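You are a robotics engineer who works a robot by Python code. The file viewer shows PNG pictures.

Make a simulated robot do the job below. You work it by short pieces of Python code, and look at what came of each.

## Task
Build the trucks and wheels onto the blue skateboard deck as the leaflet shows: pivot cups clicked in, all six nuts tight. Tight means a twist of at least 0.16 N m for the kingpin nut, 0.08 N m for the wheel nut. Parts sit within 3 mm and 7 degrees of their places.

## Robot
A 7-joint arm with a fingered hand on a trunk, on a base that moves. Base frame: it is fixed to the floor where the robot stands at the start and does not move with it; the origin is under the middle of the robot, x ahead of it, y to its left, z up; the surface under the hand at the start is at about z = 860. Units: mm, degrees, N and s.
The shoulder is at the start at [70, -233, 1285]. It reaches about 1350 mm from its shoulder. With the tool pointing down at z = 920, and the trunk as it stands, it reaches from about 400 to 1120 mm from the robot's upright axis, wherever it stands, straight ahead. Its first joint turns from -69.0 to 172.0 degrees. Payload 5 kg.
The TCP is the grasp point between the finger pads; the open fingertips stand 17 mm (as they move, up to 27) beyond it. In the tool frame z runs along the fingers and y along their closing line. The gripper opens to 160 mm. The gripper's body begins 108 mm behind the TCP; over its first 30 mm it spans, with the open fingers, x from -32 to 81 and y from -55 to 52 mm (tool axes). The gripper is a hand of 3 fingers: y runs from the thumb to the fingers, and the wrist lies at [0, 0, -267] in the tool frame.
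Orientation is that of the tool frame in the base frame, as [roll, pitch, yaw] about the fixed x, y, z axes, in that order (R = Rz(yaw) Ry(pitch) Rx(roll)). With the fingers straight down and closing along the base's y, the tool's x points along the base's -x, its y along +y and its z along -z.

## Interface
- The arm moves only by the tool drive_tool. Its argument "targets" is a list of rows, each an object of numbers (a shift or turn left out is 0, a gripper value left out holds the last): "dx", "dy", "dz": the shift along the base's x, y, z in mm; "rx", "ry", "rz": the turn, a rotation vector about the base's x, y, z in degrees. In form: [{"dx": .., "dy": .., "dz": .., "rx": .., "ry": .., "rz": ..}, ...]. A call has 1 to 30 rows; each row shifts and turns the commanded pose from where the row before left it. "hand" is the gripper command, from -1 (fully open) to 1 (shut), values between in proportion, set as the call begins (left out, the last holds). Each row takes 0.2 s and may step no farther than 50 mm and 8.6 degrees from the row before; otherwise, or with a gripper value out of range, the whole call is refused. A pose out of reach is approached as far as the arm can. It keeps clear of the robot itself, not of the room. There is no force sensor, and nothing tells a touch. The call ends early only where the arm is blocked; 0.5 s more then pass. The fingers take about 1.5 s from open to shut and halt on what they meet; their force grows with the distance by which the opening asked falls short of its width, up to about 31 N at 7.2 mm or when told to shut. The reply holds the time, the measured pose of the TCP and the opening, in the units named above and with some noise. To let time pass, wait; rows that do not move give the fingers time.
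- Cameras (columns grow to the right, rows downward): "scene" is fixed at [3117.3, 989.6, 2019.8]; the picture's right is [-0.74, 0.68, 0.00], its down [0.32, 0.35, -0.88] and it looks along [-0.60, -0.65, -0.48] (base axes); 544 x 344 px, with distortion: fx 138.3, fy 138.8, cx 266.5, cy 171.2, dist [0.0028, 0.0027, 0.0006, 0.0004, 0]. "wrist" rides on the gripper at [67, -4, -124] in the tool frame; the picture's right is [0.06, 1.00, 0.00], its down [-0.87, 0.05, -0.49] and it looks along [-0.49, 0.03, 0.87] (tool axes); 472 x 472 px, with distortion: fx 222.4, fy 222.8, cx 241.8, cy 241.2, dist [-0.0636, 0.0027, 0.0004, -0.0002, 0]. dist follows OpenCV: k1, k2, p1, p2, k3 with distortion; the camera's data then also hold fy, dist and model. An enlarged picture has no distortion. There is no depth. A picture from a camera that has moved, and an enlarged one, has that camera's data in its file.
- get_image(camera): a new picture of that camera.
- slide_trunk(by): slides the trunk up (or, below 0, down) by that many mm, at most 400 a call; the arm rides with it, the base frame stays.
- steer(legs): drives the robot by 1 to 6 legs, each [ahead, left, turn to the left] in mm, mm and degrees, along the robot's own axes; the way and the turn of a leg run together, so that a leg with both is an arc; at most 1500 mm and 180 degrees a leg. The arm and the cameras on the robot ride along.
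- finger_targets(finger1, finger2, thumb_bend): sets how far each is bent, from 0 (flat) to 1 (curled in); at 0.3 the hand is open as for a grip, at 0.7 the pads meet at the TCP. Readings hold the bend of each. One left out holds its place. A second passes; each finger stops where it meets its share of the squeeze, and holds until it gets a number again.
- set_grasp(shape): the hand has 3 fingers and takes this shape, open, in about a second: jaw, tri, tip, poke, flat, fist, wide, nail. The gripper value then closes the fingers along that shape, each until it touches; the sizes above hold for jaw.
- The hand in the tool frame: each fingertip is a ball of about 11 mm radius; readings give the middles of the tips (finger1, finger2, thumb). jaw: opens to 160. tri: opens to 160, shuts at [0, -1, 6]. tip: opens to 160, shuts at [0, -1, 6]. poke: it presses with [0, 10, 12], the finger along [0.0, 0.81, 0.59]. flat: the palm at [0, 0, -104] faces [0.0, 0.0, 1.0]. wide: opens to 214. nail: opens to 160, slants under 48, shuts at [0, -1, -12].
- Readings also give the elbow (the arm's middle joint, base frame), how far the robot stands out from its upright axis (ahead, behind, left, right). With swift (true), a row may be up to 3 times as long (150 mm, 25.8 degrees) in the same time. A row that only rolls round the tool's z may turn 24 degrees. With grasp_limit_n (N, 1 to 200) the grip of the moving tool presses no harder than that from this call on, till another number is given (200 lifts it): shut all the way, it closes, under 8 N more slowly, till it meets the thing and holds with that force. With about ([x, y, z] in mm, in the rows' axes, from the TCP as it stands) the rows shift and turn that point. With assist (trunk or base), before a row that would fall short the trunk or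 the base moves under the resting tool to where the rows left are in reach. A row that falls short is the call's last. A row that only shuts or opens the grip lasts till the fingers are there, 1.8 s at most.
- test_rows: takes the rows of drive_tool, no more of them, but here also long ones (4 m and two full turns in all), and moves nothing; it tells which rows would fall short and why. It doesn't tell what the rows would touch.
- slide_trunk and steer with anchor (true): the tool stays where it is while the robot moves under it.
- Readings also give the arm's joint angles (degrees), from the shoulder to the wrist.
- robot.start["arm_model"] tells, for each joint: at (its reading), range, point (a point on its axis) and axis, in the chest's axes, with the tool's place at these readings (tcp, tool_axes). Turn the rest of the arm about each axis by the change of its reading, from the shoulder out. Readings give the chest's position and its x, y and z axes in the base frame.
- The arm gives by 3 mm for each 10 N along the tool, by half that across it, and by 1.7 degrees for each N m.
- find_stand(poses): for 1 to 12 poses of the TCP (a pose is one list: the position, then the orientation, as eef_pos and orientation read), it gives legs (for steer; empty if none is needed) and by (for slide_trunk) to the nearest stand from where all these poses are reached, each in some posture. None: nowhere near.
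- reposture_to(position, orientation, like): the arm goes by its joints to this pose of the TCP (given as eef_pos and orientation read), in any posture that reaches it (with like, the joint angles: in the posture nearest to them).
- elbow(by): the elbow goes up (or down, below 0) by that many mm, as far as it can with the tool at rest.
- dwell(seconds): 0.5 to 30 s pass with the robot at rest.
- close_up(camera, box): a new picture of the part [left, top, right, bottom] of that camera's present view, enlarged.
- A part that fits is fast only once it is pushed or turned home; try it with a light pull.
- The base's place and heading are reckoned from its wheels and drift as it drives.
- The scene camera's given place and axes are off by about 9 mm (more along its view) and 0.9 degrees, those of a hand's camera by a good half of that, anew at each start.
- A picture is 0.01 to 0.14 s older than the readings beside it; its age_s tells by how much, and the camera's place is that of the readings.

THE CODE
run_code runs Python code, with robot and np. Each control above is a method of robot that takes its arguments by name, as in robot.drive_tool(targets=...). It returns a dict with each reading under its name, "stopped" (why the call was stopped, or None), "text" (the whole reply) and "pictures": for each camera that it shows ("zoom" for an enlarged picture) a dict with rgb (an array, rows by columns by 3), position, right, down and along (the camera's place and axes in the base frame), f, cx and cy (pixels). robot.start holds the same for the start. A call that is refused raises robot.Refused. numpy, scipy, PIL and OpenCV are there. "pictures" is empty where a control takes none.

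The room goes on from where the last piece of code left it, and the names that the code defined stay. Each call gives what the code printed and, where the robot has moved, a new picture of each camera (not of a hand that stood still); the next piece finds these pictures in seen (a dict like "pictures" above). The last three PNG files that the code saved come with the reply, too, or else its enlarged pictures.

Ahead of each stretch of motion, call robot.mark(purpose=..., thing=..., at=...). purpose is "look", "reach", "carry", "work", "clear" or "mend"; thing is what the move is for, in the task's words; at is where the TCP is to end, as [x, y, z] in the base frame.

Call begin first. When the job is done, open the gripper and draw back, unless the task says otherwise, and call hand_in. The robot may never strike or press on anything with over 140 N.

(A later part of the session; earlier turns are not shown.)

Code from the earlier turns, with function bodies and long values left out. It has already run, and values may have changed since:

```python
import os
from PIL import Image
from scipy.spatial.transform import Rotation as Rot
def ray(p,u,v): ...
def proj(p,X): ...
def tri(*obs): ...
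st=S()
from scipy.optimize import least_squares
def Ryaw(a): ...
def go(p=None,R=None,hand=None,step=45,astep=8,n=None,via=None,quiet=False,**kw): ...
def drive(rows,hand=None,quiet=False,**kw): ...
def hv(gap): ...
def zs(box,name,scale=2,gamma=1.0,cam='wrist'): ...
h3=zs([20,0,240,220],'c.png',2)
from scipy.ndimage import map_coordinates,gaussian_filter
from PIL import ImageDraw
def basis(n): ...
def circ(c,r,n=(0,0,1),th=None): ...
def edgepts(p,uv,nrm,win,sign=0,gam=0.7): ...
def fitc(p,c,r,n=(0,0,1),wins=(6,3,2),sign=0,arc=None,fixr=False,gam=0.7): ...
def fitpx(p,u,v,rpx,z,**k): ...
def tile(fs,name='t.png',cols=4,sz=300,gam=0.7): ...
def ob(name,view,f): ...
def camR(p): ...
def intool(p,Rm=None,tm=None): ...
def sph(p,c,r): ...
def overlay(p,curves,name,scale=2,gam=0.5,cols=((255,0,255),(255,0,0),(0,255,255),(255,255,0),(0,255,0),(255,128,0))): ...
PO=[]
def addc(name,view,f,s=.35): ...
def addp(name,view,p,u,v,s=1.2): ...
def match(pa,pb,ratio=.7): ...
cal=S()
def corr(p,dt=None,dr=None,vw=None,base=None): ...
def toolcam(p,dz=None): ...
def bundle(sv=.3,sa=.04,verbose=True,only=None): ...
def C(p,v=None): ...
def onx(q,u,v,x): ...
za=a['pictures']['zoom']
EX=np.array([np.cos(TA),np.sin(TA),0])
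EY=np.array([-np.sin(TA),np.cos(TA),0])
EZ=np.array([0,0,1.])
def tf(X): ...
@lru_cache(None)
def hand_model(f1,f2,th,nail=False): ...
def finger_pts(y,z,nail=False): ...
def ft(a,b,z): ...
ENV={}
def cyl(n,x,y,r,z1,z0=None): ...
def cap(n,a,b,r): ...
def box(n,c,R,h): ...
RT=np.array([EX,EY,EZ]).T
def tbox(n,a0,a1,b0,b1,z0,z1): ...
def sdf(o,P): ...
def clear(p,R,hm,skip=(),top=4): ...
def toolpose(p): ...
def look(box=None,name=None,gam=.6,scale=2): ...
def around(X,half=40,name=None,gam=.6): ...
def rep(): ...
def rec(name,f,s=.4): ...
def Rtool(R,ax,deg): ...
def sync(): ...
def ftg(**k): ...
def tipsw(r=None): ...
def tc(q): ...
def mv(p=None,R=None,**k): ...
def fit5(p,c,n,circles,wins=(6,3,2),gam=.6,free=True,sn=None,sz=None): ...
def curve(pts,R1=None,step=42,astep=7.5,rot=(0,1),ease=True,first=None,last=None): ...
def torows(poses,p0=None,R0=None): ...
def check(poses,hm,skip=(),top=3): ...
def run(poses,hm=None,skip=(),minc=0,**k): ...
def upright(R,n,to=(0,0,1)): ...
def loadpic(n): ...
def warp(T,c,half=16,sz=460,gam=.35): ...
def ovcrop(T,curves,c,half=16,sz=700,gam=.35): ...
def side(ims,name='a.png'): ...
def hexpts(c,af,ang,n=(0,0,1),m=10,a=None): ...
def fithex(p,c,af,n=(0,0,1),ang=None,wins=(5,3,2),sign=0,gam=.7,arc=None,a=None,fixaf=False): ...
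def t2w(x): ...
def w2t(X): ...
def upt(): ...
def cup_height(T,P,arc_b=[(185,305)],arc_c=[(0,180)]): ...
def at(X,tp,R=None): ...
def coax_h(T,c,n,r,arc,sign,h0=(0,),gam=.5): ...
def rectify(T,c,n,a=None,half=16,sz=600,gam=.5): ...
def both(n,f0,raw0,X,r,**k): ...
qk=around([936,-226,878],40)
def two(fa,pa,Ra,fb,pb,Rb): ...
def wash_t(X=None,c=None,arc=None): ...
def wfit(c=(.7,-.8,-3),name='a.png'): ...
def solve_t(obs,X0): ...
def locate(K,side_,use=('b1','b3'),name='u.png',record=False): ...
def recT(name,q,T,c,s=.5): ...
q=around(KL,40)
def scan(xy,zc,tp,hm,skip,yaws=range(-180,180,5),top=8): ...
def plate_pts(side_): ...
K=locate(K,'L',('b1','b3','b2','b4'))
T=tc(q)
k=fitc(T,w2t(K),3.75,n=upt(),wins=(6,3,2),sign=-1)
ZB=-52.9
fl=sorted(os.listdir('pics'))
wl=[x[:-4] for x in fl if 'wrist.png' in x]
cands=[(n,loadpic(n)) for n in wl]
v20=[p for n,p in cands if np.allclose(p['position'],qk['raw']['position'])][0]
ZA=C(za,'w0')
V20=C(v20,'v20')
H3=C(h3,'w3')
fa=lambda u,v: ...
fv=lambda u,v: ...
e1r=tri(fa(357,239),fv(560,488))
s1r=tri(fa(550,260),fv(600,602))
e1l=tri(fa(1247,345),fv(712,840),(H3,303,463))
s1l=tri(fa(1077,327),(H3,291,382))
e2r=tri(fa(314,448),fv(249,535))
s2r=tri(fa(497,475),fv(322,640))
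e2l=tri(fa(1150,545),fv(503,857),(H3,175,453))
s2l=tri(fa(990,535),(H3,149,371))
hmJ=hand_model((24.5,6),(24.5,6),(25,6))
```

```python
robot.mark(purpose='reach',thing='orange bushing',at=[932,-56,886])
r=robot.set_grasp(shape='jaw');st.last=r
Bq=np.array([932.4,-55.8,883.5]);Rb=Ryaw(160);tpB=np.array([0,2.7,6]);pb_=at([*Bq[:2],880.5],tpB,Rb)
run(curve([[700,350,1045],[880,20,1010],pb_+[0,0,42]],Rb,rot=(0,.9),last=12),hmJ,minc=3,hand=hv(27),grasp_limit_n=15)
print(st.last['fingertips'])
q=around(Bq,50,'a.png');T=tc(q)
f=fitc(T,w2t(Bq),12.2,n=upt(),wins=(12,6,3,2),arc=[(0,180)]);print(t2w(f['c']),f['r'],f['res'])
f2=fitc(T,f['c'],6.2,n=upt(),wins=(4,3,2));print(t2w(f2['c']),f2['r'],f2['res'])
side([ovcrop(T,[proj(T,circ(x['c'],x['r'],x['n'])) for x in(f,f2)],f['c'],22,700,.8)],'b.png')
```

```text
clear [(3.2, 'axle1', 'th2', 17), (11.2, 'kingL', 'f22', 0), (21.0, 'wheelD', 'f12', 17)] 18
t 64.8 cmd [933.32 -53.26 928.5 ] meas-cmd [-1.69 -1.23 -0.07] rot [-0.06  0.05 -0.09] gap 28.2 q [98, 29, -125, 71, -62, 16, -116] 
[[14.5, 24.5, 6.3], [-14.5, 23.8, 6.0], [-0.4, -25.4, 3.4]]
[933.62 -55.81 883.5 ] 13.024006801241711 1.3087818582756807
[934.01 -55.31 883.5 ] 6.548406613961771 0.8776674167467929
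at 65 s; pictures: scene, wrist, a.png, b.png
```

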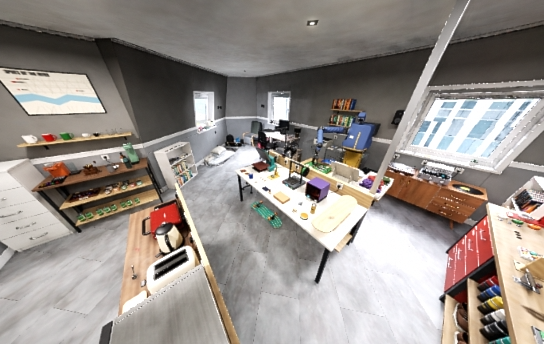

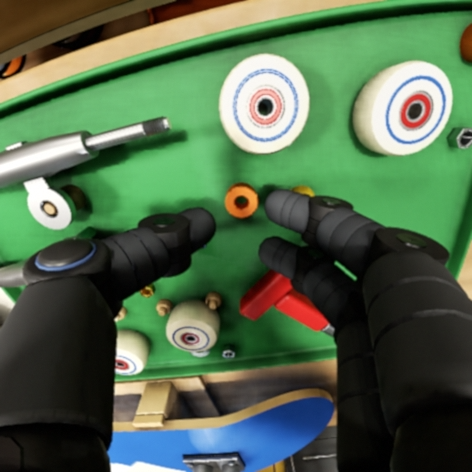

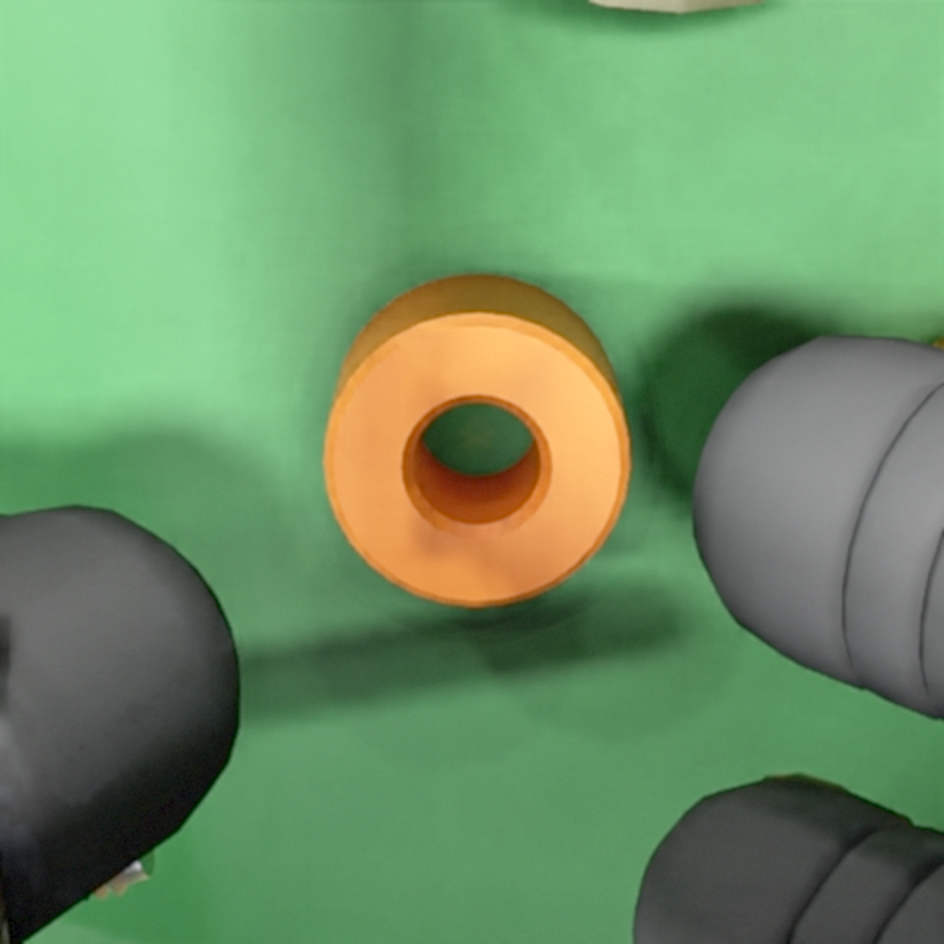

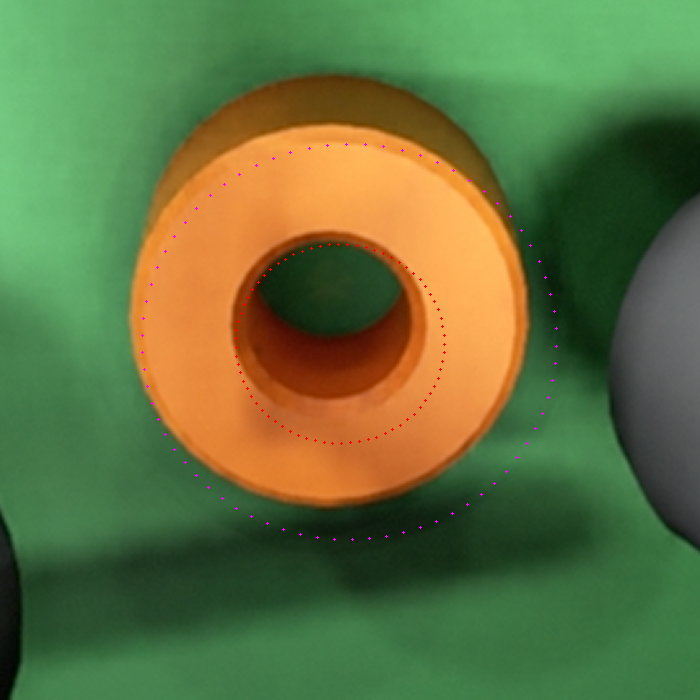

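```python
def grads(p,gam=.7):
    key='_d%g'%gam
    if key not in p:
        G=np.stack([(p['rgb'][...,k]/255.)**gam for k in range(3)]);p[key]=(gaussian_filter(G,(0,1.5,1.5),order=(0,0,1)),gaussian_filter(G,(0,1.5,1.5),order=(0,1,0)))
    return p[key]
def seek(p,c,n,uv,nr,rng=4.,gam=.7):
    """shift c in its plane (up to rng mm) to where the edge points uv with normals nr fit best"""
    gx,gy=grads(p,gam);H,W=gx.shape[1:];px=np.linalg.norm(c-p['position'])/p['f'];m=int(rng/px);sh=np.arange(-m,m+1,max(1,m//25))
    U=np.rint(uv[None,None,:,0]+sh[None,:,None]).astype(int);V=np.rint(uv[None,None,:,1]+sh[:,None,None]).astype(int);ok=(U>=0)&(U<W)&(V>=0)&(V<H);U,V=np.broadcast_arrays(np.clip(U,0,W-1),np.clip(V,0,H-1))
    g=np.linalg.norm(gx[:,V,U]*nr[:,0]+gy[:,V,U]*nr[:,1],axis=0);t=np.linalg.norm(gx[:,V,U]*nr[:,1]-gy[:,V,U]*nr[:,0],axis=0)
    sc_=(np.sqrt(np.clip(g-t,0,.06))*ok).mean(-1);i,j=np.unravel_index(sc_.argmax(),sc_.shape);o,d=ray(p,*(proj(p,c)+[sh[j],sh[i]]));return o+d*((c-o)@n)/(d@n)
def cpts(p,c,n,circles):
    UV=[];NR=[];n=basis(n)[2]
    for r,h,arc,sign in circles:
        th=np.linspace(0,2*np.pi,72,endpoint=False);uv=proj(p,circ(c+h*n,r,n,th));t=proj(p,circ(c+h*n,r,n,th+.01))-uv;nr=np.c_[t[:,1],-t[:,0]];nr/=np.linalg.norm(nr,axis=1)[:,None];cc=proj(p,c+h*n)
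        m=np.ones(72,bool)
        if arc is not None:
            ang=np.degrees(np.arctan2(uv[:,1]-cc[1],uv[:,0]-cc[0]));m[:]=False
            for a0,a1 in arc: m|=((ang-a0)%360)<=((a1-a0)%360)
        UV.append(uv[m]);NR.append(nr[m])
    return np.vstack(UV),np.vstack(NR)
def fitS(p,c,n,circles,rng=4.,gam=.7,wins=(5,3,2),**k):
    n=basis(n)[2];c=seek(p,np.array(c,float),n,*cpts(p,np.array(c,float),n,circles),rng,gam);return fit5(p,c,n,circles,wins=wins,gam=gam,**k)
BUSH=[(12.5,-.7,None,0),(6.05,0,[(160,20)],0)]
f=fitS(T,w2t(Bq),upt(),BUSH,free=False);print(t2w(f['c']),f['res'])
h,e=coax_h(T,f['c'],upt(),12.5,[(230,310)],0,(-14,-16));print('bottom',h,e)
side([ovcrop(T,f['curves']+[proj(T,circ(f['c']+h*upt(),12.5,upt()))],f['c'],22,700,.8)],'b.png')
qd=around([989,-86.6,901],60);Td=tc(qd);fd=fitS(Td,w2t([989.5,-86.5,901]),upt(),[(18.3,0,None,1),(9.0,0,None,1)],free=False);print('wheel D',t2w(fd['c']),fd['res'])
qh=around([998,-15,917],60,'a.png',.8)
```

```text
[935.42 -54.95 883.23] 0.202494798878881
bottom -12.561691393741016 0.016588199471622822
wheel D [992.29 -85.39 901.68] 0.15829912649623384
at 65 s; pictures: b.png, a.png
```

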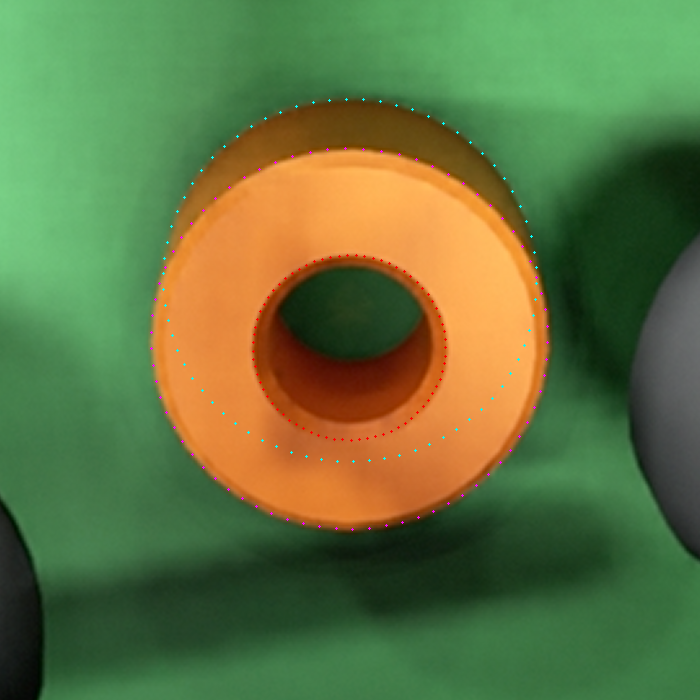

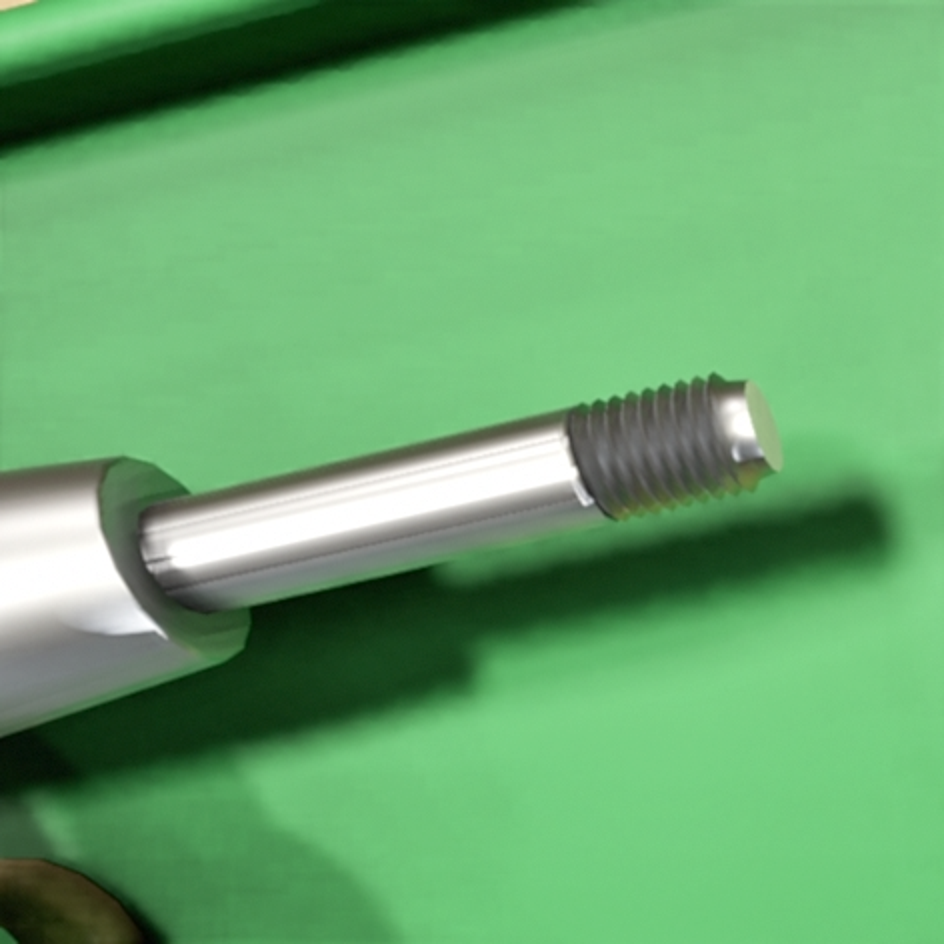

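```python
Bc=t2w(f['c']);pb_=at([*Bc[:2],881.6],tpB,Rb)
run([(pb_+[0,0,32],Rb),(pb_+[0,0,20],Rb),(pb_+[0,0,9],Rb),(pb_+[0,0,3],Rb),(pb_,Rb)])
BUSH=[(12.5,-.7,[(200,300),(70,130)],0),(6.05,0,[(160,20)],0)]
q=around(Bc,50,'a.png');T=tc(q);f=fitS(T,w2t(Bc),upt(),BUSH,free=False);print('in tool',f['c'],f['res'],st.last['fingertips'])
```

```text
t 66.3 cmd [936.34 -52.41 887.6 ] meas-cmd [-1.03  1.67 -0.2 ] rot [ 0.04  0.08 -0.22] gap 28.2 q [95, 28, -126, 68, -60, 16, -116] 
in tool [-0.48  4.23  4.9 ] 0.30745560783674764 [[14.5, 24.5, 6.3], [-14.5, 23.8, 6.0], [-0.4, -25.4, 3.4]]
at 66 s; pictures: scene, wrist, a.png
```

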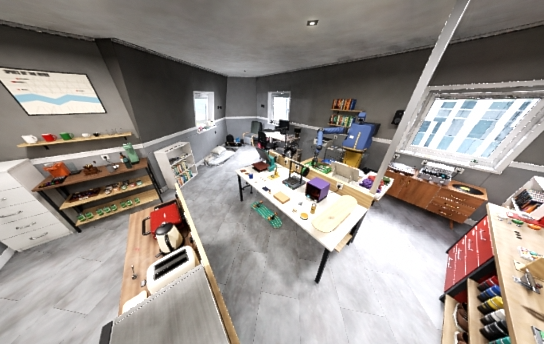

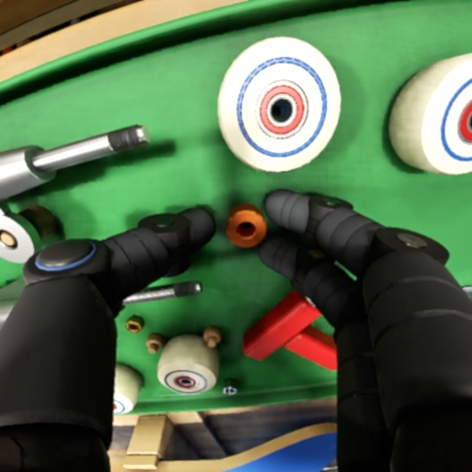

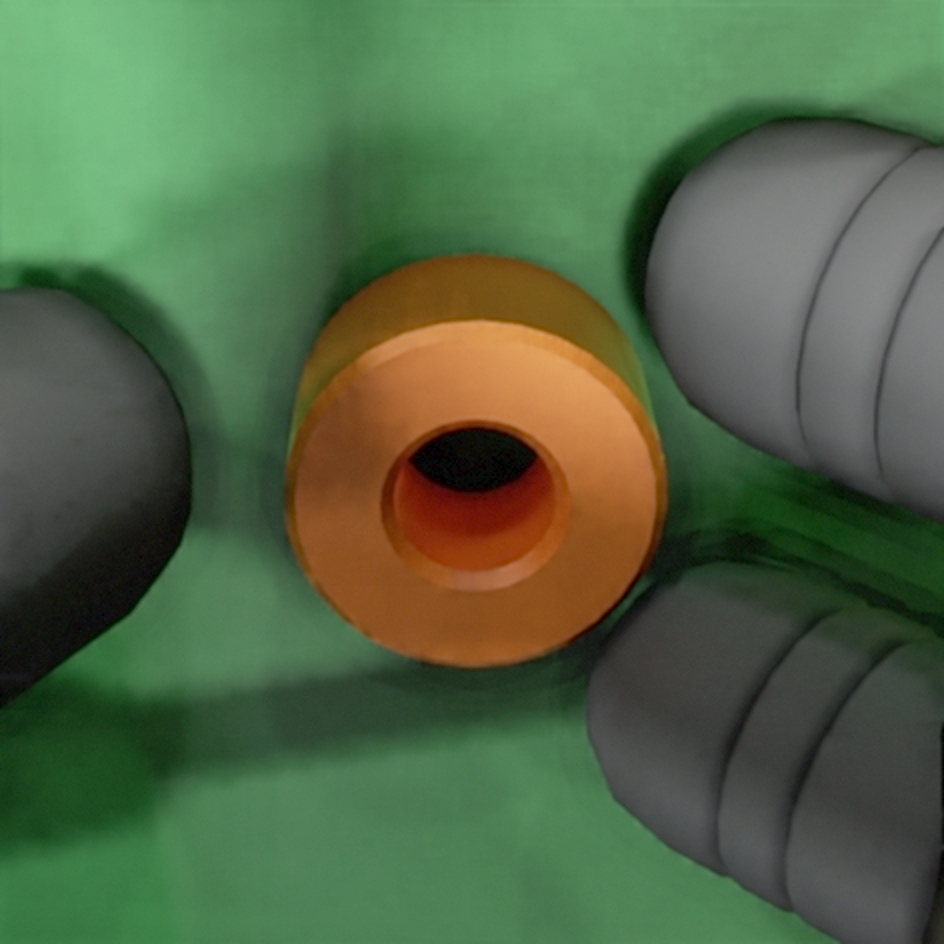

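```python
run([(st.p+st.R.apply([-.3,1,0])+[0,0,-1.2],st.R)])
r=drive([{}],hand=1,grasp_limit_n=12)
robot.mark(purpose='carry',thing='orange bushing',at=[628,464,975])
run([(st.p+[0,0,d],st.R) for d in(5,14,26,42,60)])
q=around(t2w([0,3,4]),45,'a.png');T=tc(q);f=fitS(T,[0,3,4],[0,0,-1],BUSH+[(12.5,-12.6,[(235,300)],0)]);print('in tool',f['c'],f['n'],f['res'],st.last['fingertips'])
side([ovcrop(T,f['curves'],f['c'],22,700,.8)],'a.png')
```

```text
t 66.6 cmd [935.72 -53.25 886.4 ] meas-cmd [-0.57  1.96 -0.96] rot [ 0.04 -0.07 -0.26] gap 28.2 q [95, 28, -126, 68, -60, 16, -116] 
t 67.7 pos [935.8, -52.8, 886.2] ori [-179.9, 0.0, -20.2] gap 17.8 stop None
  q [95.3, 27.8, -125.6, 68.7, -60.1, 15.5, -116.2] tips [[15.5, 13.8, 5.6], [-15.2, 19.6, 6.3], [-0.1, -21.6, 4.7]] bend [0.68, 0.65, 0.65]
  cmd [935.72 -53.25 886.4 ] [-180.    0.  -20.]
t 69.2 cmd [935.72 -53.25 946.4 ] meas-cmd [ 0.    1.   -0.28] rot [-0.02 -0.15 -0.25] gap 13.6 q [99, 29, -125, 71, -64, 17, -116] 
in tool [-1.32  3.31  3.71] [-0.02  0.03 -1.  ] 0.31695263637929416 [[14.4, 12.5, 4.7], [-15.4, 19.2, 7.4], [0.1, -17.7, 3.9]]
at 69 s; pictures: scene, wrist, a.png
```

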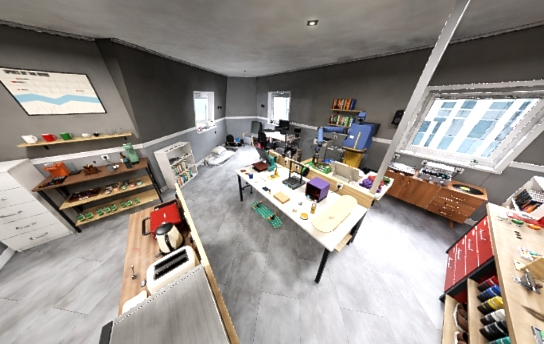

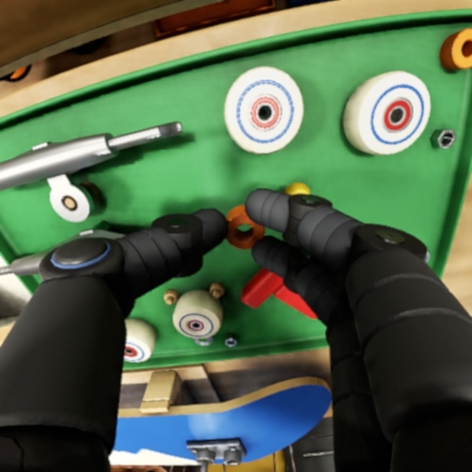

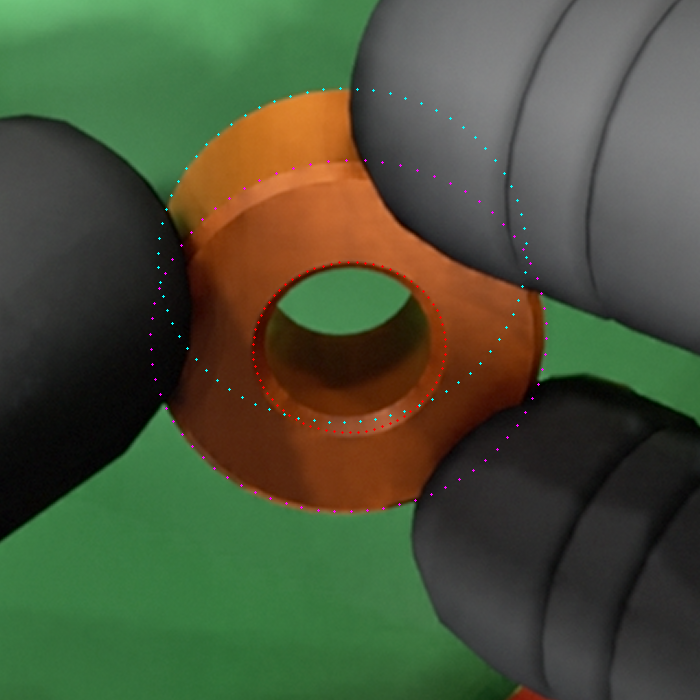

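```python
def hexS(T,c,af,n,a,ang,rng=4.,**k):
    a=a-n*(a@n);a/=np.linalg.norm(a);P,N=hexpts(np.array(c,float),af,ang,n,a=a);uv=proj(T,P);t=proj(T,P+np.cross(n,N)*.1)-uv;nr=np.c_[t[:,1],-t[:,0]];nr/=np.linalg.norm(nr,axis=1)[:,None]
    return fithex(T,seek(T,np.array(c,float),n,uv,nr,rng),af,n=n,a=a,ang=ang,**k)
def locate(K,side_,use=('b1','b3'),name='u.png',record=False,zw=1e-4):
    pp=plate_pts(side_);obs=[];ims=[]
    for n in use:
        q=around(K+pp[n],40);T=tc(q)
        try: g=hexS(T,w2t(K+pp[n]),7.9,upt(),st.R.inv().apply([1,0,0]),25,wins=(4,2,1.5),fixaf=True)
        except Exception: g=None
        if g is None: continue
        ok=g['sc']>=30 and abs(g['ang']-25)<3;ims.append(ovcrop(T,g['curves'],g['c'],9,300,1));print(n,g['sc'],round(g['ang'],1),'' if ok else 'REJECT',end='; ')
        if ok:
            obs.append((T,g['c'],pp[n]))
            if record: PO.append((side_+n,q['view'],q['raw'],proj(T,g['c']),.8))
    X,res=solve_t(obs,K);print('kingpin top',X,res)
    if name: side(ims,name)
    return X
bc,bn=f['c'],f['n'];KL=np.array([627.9,464.3,997.])
hmB=hand_model((13,5),(19,6),(18,4))
R1=upright(Ryaw(85),bn);p1=at(KL+[0,0,13.5+12],bc,R1)
run(curve([[900,20,1005],[720,330,1055],p1+[8,-25,14],p1],R1,last=10),hmB,minc=4)
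K=locate(KL,'L',record=True)
BUSH3=[(12.5,-.7,[(215,270),(85,150)],0),(6.05,0,[(160,20)],0),(12.5,-12.6,[(225,270)],0)]
q=around(t2w(bc),45);T=tc(q);f=fitS(T,bc,bn,BUSH3,rng=2);print('in tool',f['c'],f['n'],f['res'],'foot',t2w(f['c']-13.3*f['n']),st.R.apply(f['n']))
side([ovcrop(T,f['curves'],f['c'],22,700,.8)],'a.png')
```

```text
clear [(17.1, 'kingL', 'f12', 17), (18.9, 'axle1', 'th2', 0), (38.7, 'wheelD', 'f12', 0)] 18
t 73.3 cmd [ 631.18  462.62 1026.09] meas-cmd [0.06 1.36 1.74] rot [-0.26  0.14 -0.33] gap 13.2 q [101, 0, -107, 99, -70, 10, 14] 
b1 32 26.6 ; b3 47 25.4 ; kingpin top [627.92 464.36 997.31] [0.11, 0.11]
in tool [-1.47  3.04  3.93] [ 0.03  0.02 -1.  ] 0.38956406749402234 foot [ 628.13  465.13 1009.  ] [ 0.   -0.05  1.  ]
at 73 s; pictures: scene, wrist, u.png, a.png
```

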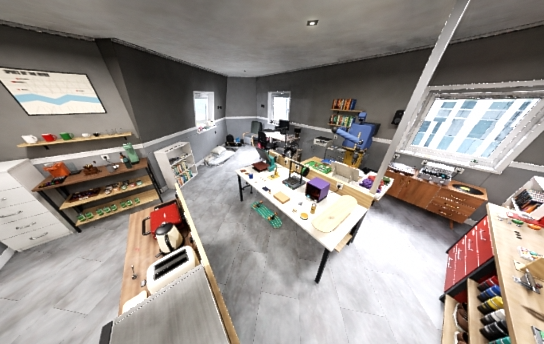

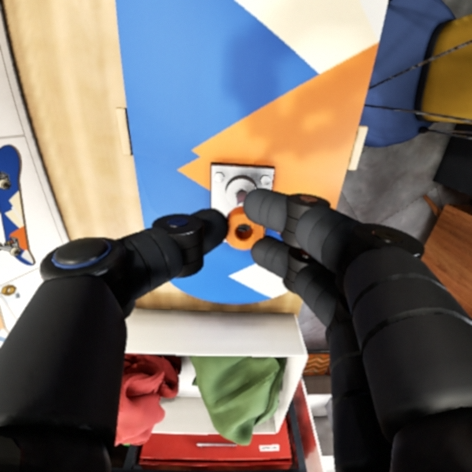

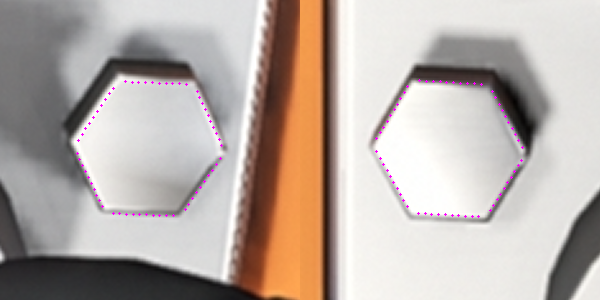

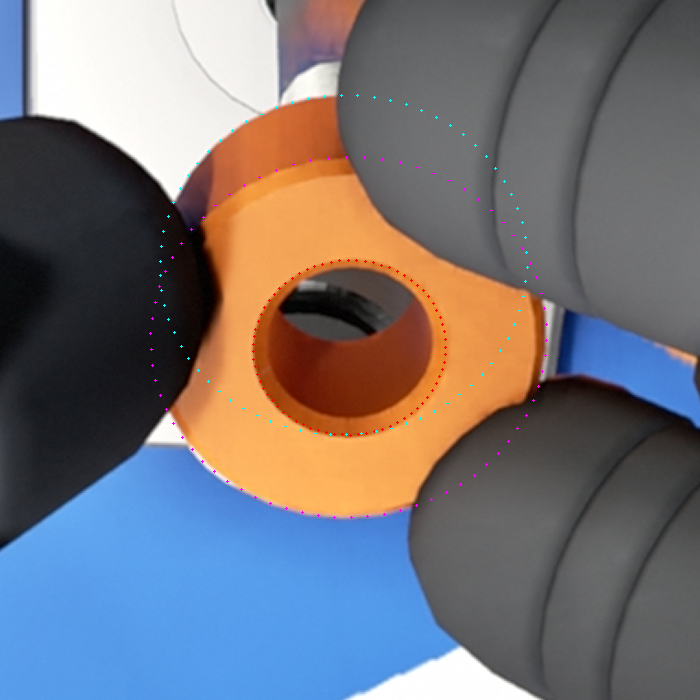

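```python
bc,bn=f['c'],f['n'];KL=K
R1=upright(st.R,bn);run(curve([at(KL+[0,0,13.3+2],bc,R1)],R1,step=8,last=4))
K=locate(KL,'L',('b1','b3'))
q=around(t2w(bc),45);T=tc(q);f=fitS(T,bc,bn,BUSH3,rng=2);foot=t2w(f['c']-13.3*f['n']);print('in tool',f['c'],f['n'],f['res'],'foot',foot,st.R.apply(f['n']))
side([ovcrop(T,f['curves']+[proj(T,circ(w2t(K),3.8,upt()))],f['c'],22,700,.8)],'a.png')
```

```text
t 74.2 cmd [ 630.91  462.75 1016.53] meas-cmd [-0.    1.62  0.53] rot [-0.   -0.06 -0.24] gap 13.2 q [104, -2, -111, 98, -68, 12, 15] 
b1 36 26.1 ; b3 45 25.3 ; kingpin top [627.55 463.07 996.63] [0.09, 0.09]
in tool [-1.12  3.05  3.08] [ 0.02 -0.   -1.  ] 0.3958062435574019 foot [ 627.61  463.92 1000.18] [0.02 0.01 1.  ]
at 74 s; pictures: scene, wrist, u.png, a.png
```

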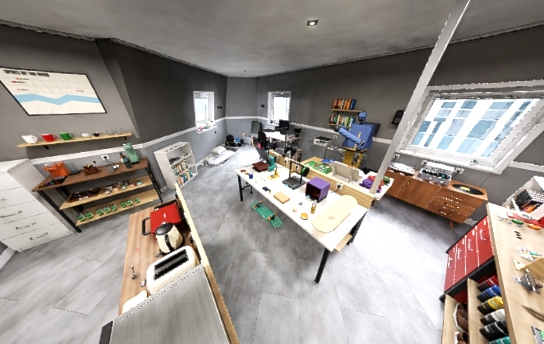

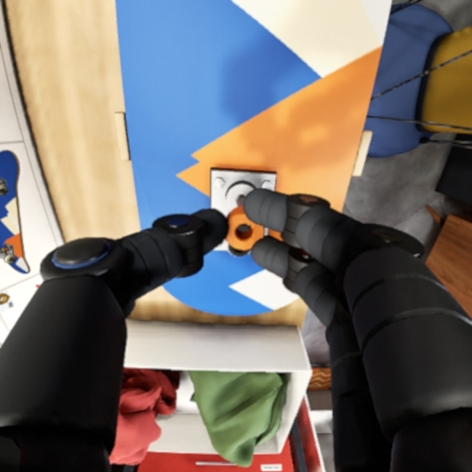

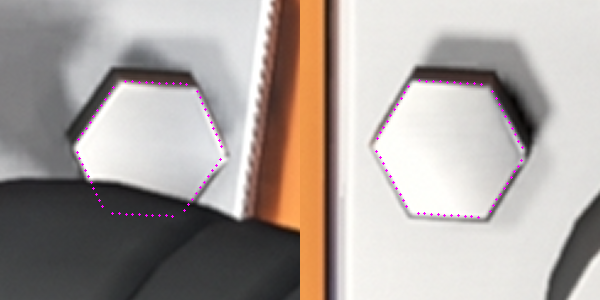

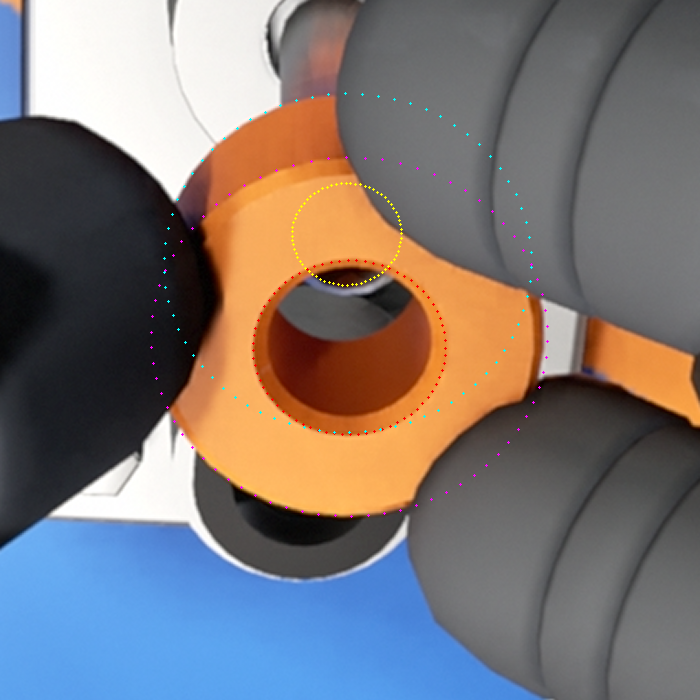

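```python
KL=K;p0=st.p+[0,-.9,0]
run([(p0-[0,0,d],st.R) for d in(1.5,3.5,5.5,8,12,18,26,34,41,45)])
q=around(t2w(bc),45);T=tc(q);f=fitS(T,bc,bn,BUSH3[:1]+BUSH3[2:],rng=2,sn=2);foot=t2w(f['c']-13.3*f['n']);print('in tool',f['c'],f['n'],f['res'],'foot',foot,st.last['fingertips'])
side([ovcrop(T,f['curves'],f['c'],22,700,.8)],'a.png')
```

```text
t 76.4 cmd [630.91 461.85 971.53] meas-cmd [0.67 0.89 1.32] rot [-0.01  0.04 -0.24] gap 13.3 q [101, -3, -113, 97, -67, 10, 15] 
in tool [-1.69  3.22  4.56] [ 0.03  0.03 -1.  ] 0.13825822715889477 foot [627.83 463.65 953.68] [[14.4, 12.2, 4.5], [-14.0, 18.1, 5.8], [0.1, -17.7, 3.9]]
at 76 s; pictures: scene, wrist, a.png
```

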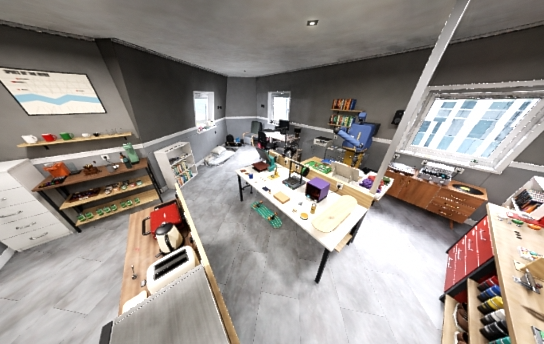

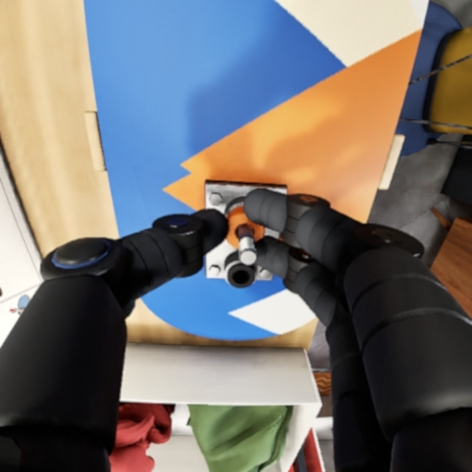

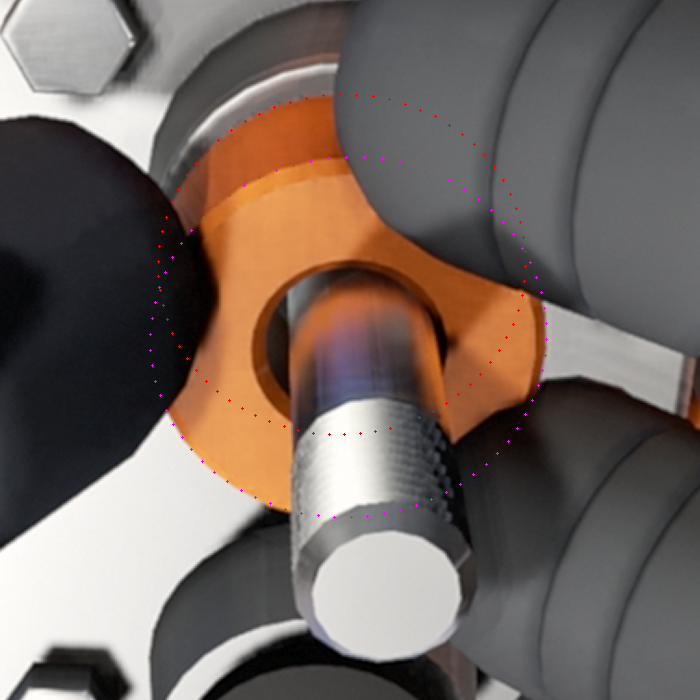

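```python
del ENV['bushA'];cyl('stackL',*KL[:2],13.5,965,940)
robot.mark(purpose='clear',thing='orange bushing',at=[631,462,1030])
run([(st.p-[0,0,1.5],st.R)]);r=drive([{}],hand=hv(34),quiet=True)
run(curve([st.p+[0,0,58]],first=15,last=30))
q=around(KL-[0,0,35],50,'a.png',.8)
robot.mark(purpose='reach',thing='hanger',at=ft(923.3,144,921).tolist())
hmH=hand_model((28,6),(28,6),(29,5));Rh=Ryaw(-95);ph=ft(923.3,143,921.5)
print(clear(ph,Rh,hmH,['body1','axle1'],6))
run(curve([[720,330,1050],[880,100,1010],ph+[0,0,55]],Rh,rot=(0,.95),last=12),hmH,minc=4)
qh=look([90,40,390,340],'b.png',.8)
```

```text
t 76.7 cmd [630.91 461.85 970.03] meas-cmd [0.81 0.79 2.67] rot [ 0.03  0.01 -0.22] gap 13.3 q [101, -3, -113, 97, -67, 10, 14] 
t 79.0 cmd [ 630.91  461.85 1028.03] meas-cmd [0.59 0.03 0.24] rot [ 0.09 -0.09 -0.28] gap 34.4 q [105, -2, -111, 99, -68, 13, 15] 
[(6.7, 'body2', 'f11'), (7.0, 'ring2', 'f12'), (8.9, 'ring1', 'th2'), (16.6, 'axle2', 'f21'), (36.0, 'floor', 'f12'), (37.1, 'wnutC', 'th2')]
clear [(19.2, 'kingL', 'f22', 0), (38.0, 'body1', 'f22', 25), (44.3, 'body2', 'f12', 25)] 26
t 84.6 cmd [932.25  61.98 976.5 ] meas-cmd [-1.86 -0.9  -0.62] rot [ 0.01  0.04 -0.32] gap 34.4 q [97, 24, -115, 72, -71, 12, 144]
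at 85 s; pictures: scene, wrist, a.png, b.png
```

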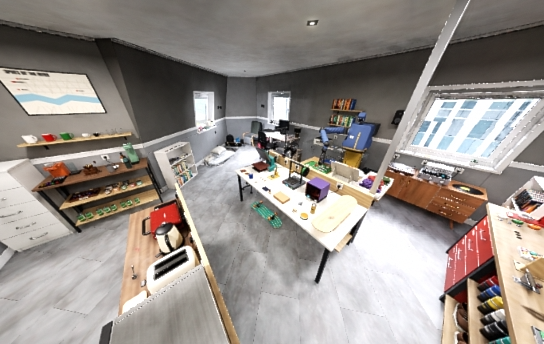

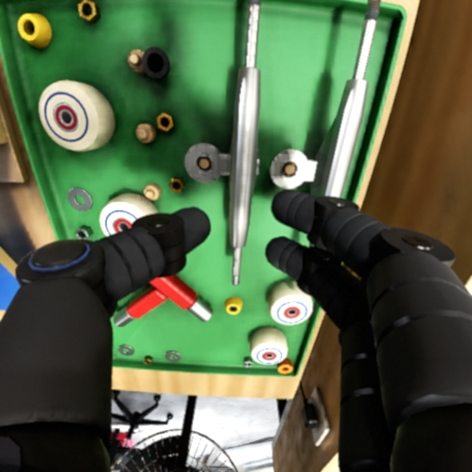

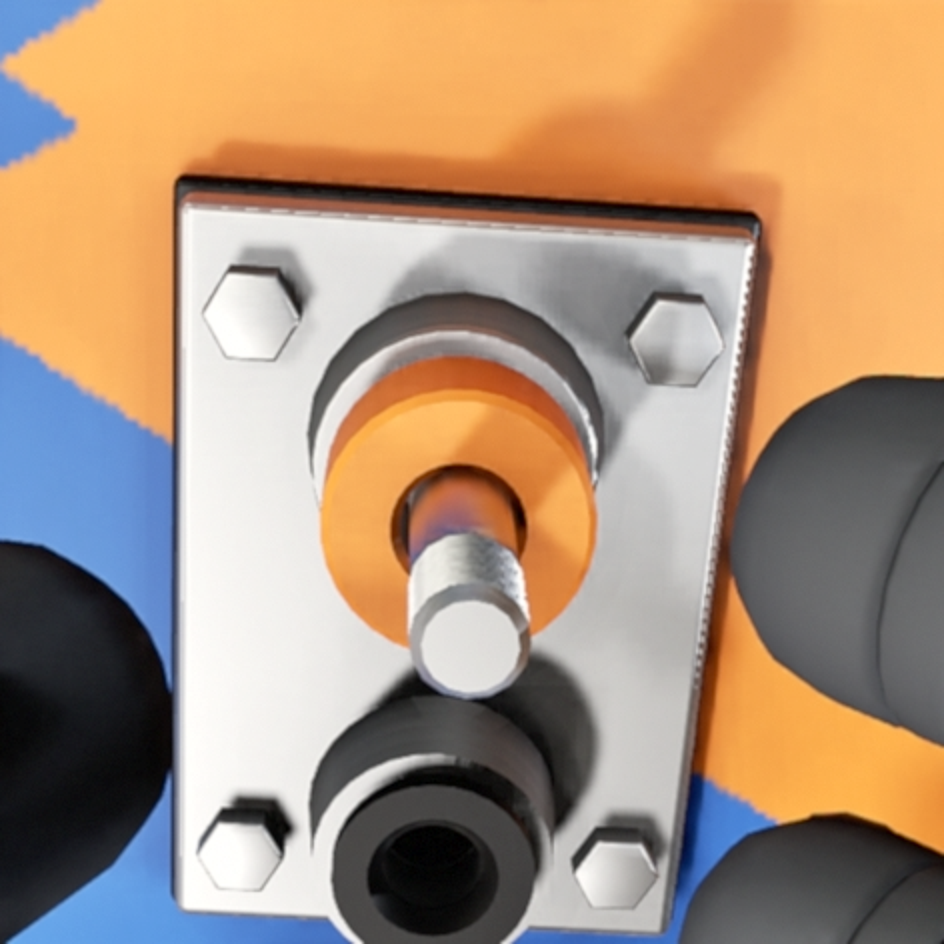

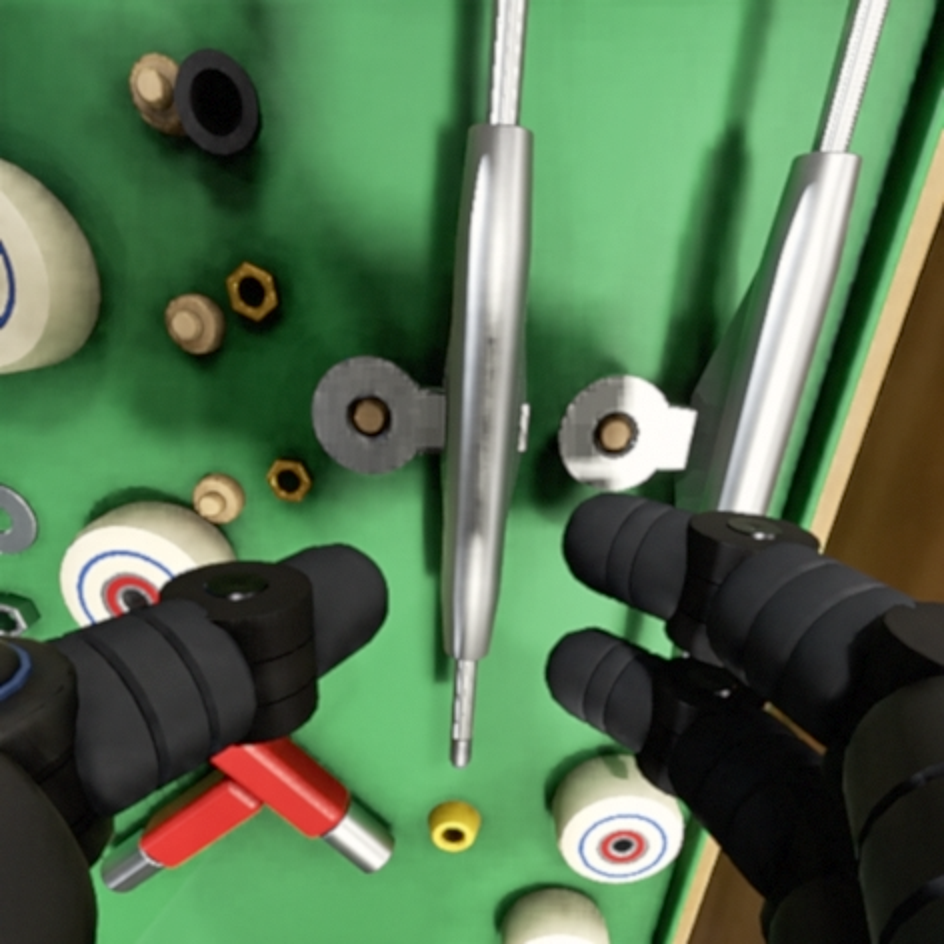

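```python
def prim_pts(p,c,R,pr):
    """model points, their outward picture normals; pr=('c',centre,normal,r,deg0,deg1,sign) or ('y',a,b,r,sides,sign)"""
    if pr[0]=='c':
        _,c0,n,r,d0,d1,sign=pr;n=np.array(n,float);a=np.array([1.,0,0]) if abs(n[0])<.9 else np.array([0,1.,0]);b=np.cross(n,a);th=np.radians(np.linspace(d0,d1,max(6,int(abs(d1-d0)/5))))
        U=np.cos(th)[:,None]*a+np.sin(th)[:,None]*b;P=c+R.apply(np.array(c0)+r*U);Tg=R.apply(np.cross(n,U));O=R.apply(U)
    elif pr[0]=='l':
        _,a,b,out,sign=pr;a=c+R.apply(a);b=c+R.apply(b);P=a+np.linspace(0,1,12)[:,None]*(b-a);Tg=np.tile((b-a)/np.linalg.norm(b-a),(12,1));O=np.tile(R.apply(out),(12,1))
    else:
        _,a,b,r,sides,sign=pr;a=c+R.apply(a);b=c+R.apply(b);t=(b-a)/np.linalg.norm(b-a);v=p['position']-a;v=v-t*(v@t);L=np.linalg.norm(v);v/=L;w=np.cross(t,v);P=[];O=[]
        for s in sides:
            u=v*r/L+s*w*np.sqrt(1-(r/L)**2);P.append(a+np.linspace(0,1,14)[:,None]*(b-a)+r*u);O.append(np.tile(u,(14,1)))
        P=np.vstack(P);O=np.vstack(O);Tg=np.tile(t,(len(P),1))
    uv=proj(p,P);t=proj(p,P+.1*Tg)-uv;nr=np.c_[t[:,1],-t[:,0]];nr/=np.linalg.norm(nr,axis=1)[:,None];nr*=np.sign(((proj(p,P+.1*O)-uv)*nr).sum(1)+1e-9)[:,None]
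    return uv,nr,pr[-1]
def fitbody(pics,c,R,wins=(8,5,3,2),gam=.7,sr=(30,30,30),stt=(30,30,30),extra=None):
    """pics: list of (picture,[prims]); priors sr (deg) and stt (mm) in body axes"""
    c=np.array(c,float);c0=c.copy();R0=R
    for win in wins:
        M=[]
        for p,prs in pics:
            for pr in prs:
                uv,nr,sg=prim_pts(p,c,R,pr);E,ok=edgepts(p,uv,nr,win,sg,gam);M.append((p,pr,E,nr,ok))
        def f(v):
            cc=c+v[:3];RR=Rot.from_rotvec(np.radians(v[3:]))*R
            return np.concatenate([((prim_pts(p,cc,RR,pr)[0]-E)*nr).sum(1)[ok] for p,pr,E,nr,ok in M]+[(R0.inv()*RR).as_rotvec(degrees=True)/np.array(sr)*.5,R0.inv().apply(cc-c0)/np.array(stt)*.5])
        s=least_squares(f,np.zeros(6),loss='cauchy',f_scale=.5,diff_step=None,x_scale=1.);c=c+s.x[:3];R=Rot.from_rotvec(np.radians(s.x[3:]))*R
    rs=[round(float(np.median(((E-prim_pts(p,c,R,pr)[0])*nr).sum(1)[ok])),2) if ok.any() else None for p,pr,E,nr,ok in M]
    return dict(c=c,R=R,res=float(np.median(abs(s.fun))),rs=rs,curves=[[prim_pts(p,c,R,pr)[0] for pr in prs] for p,prs in pics])
def ovfull(p,curves,sz=600,gam=.8):
    im=Image.fromarray((255*(p['rgb']/255.)**gam).astype(np.uint8)).resize((sz,sz),Image.BICUBIC);d=ImageDraw.Draw(im);k=sz/p['rgb'].shape[0];cols=((255,0,255),(255,0,0),(0,255,255),(255,255,0),(0,255,0),(255,128,0))
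    for i,uv in enumerate(curves):
        for q in (np.atleast_2d(uv)+.5)*k: d.ellipse([q[0]-1.5,q[1]-1.5,q[0]+.5,q[1]+.5],fill=cols[i%6])
    return im
RG=ft(892,164.9,896.3)
q1=around(RG,45);T1=tc(q1)
f=fitS(T1,w2t(RG),upt(),[(16.8,0,[(45,315)],0)],free=False,sz=.02,rng=5);RGc=t2w(f['c']);print('ring',RGc,tf(RGc),f['res'])
for r0,sg in((16.8,0),(6.3,0)):
    g=fitc(T1,f['c'],r0,n=upt(),wins=(5,3,2),arc=[(45,315)]);print(g['r'],g['res'])
off=RGc-RG
q2=around(ft(923.3,252,917.5)+off,55);q3=around(ft(923.3,76,917.5)+off,40);T2,T3=tc(q2),tc(q3)
AX,AZ=31.3,21.2
def axle(s0,s1,sides=(1,-1)): return ('y',(AX,s0,AZ),(AX,s1,AZ),4.0,sides,0)
RING=('c',(0,0,0),(0,0,1),16.8,40,320,0)
Rb0=st.R.inv()*Rot.from_matrix(RT)
g=fitbody([(T1,[RING]),(T2,[axle(70,97)]),(T3,[axle(-70,-97)])],f['c'],Rb0,sr=(.02,.02,3),stt=(5,5,.02),wins=(12,8,4,2))
print(t2w(g['c']),(st.R*g['R']).as_euler('xyz',degrees=True),g['res'],g['rs'])
side([ovfull(p,c) for p,c in zip((T1,T2,T3),g['curves'])])
```

```text
ring [901.95  87.82 896.29] [890.86 166.1  896.29] 0.45255111709654977
16.62258609343093 0.13913375318490812
5.958639259790239 0.15205502207592458
[901.99  87.82 896.29] [ 0.    0.55 -4.77] 0.35467616053036327 [-0.66, 0.24, 0.12]
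at 85 s; pictures: a.png
```

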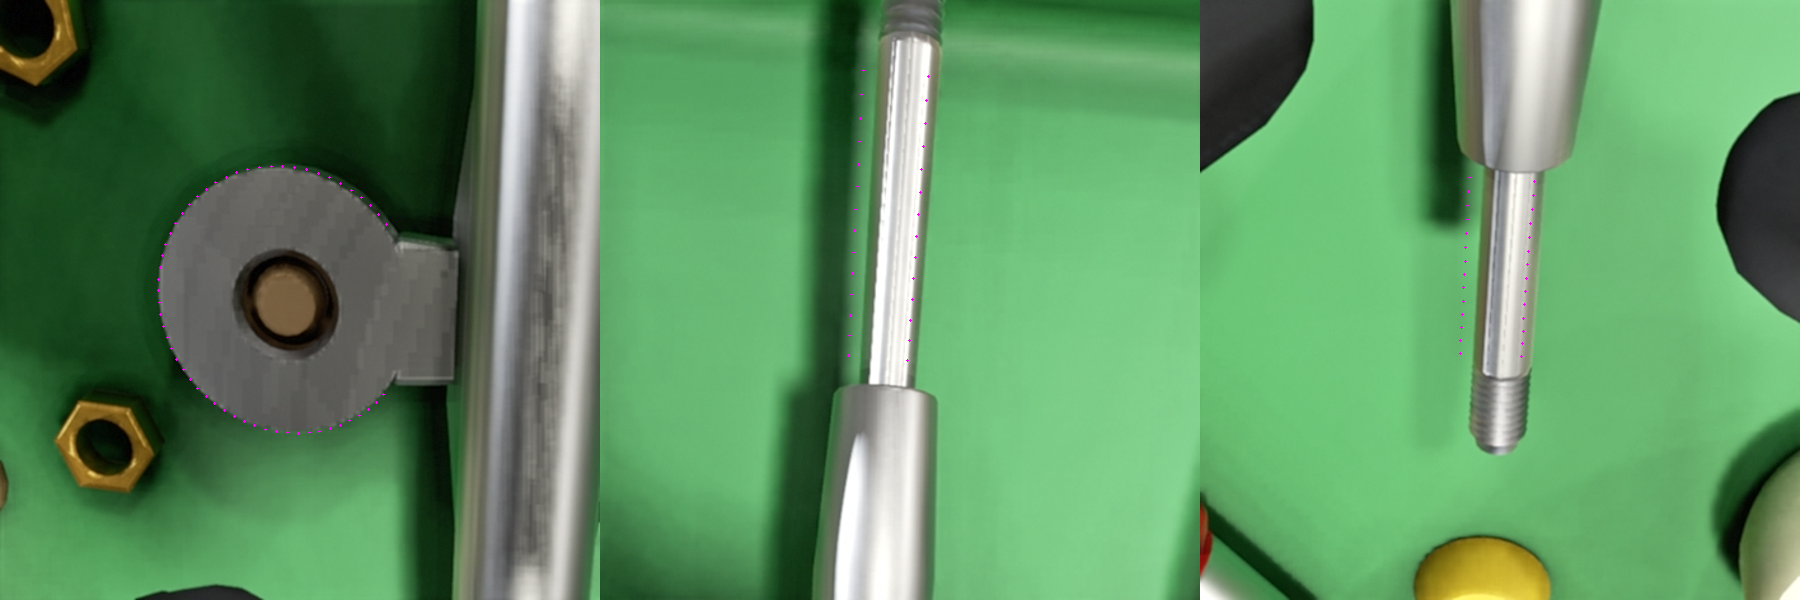

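```python
q2=around(ft(925,272,917.5)+off,40);T2=tc(q2);q4=around(ft(925,230,917.5)+off,40);T4=tc(q4)
Rb=g['R'];cb=g['c']
def hb(T,u,v,z):
    o,d=ray(T,u,v);o=Rb0.inv().apply(o-cb);d=Rb0.inv().apply(d);return o+d*(z-o[2])/d[2]
side([Image.fromarray(x['rgb']).resize((708,708),Image.BICUBIC) for x in(T2,T4,T3)])
```

```text
at 85 s; pictures: none, as the robot has not moved
```

```python
side([Image.fromarray(x['rgb']).resize((660,660),Image.BICUBIC) for x in(T2,T4,T3)],'b.png')
```

```text
at 85 s; pictures: b.png
```

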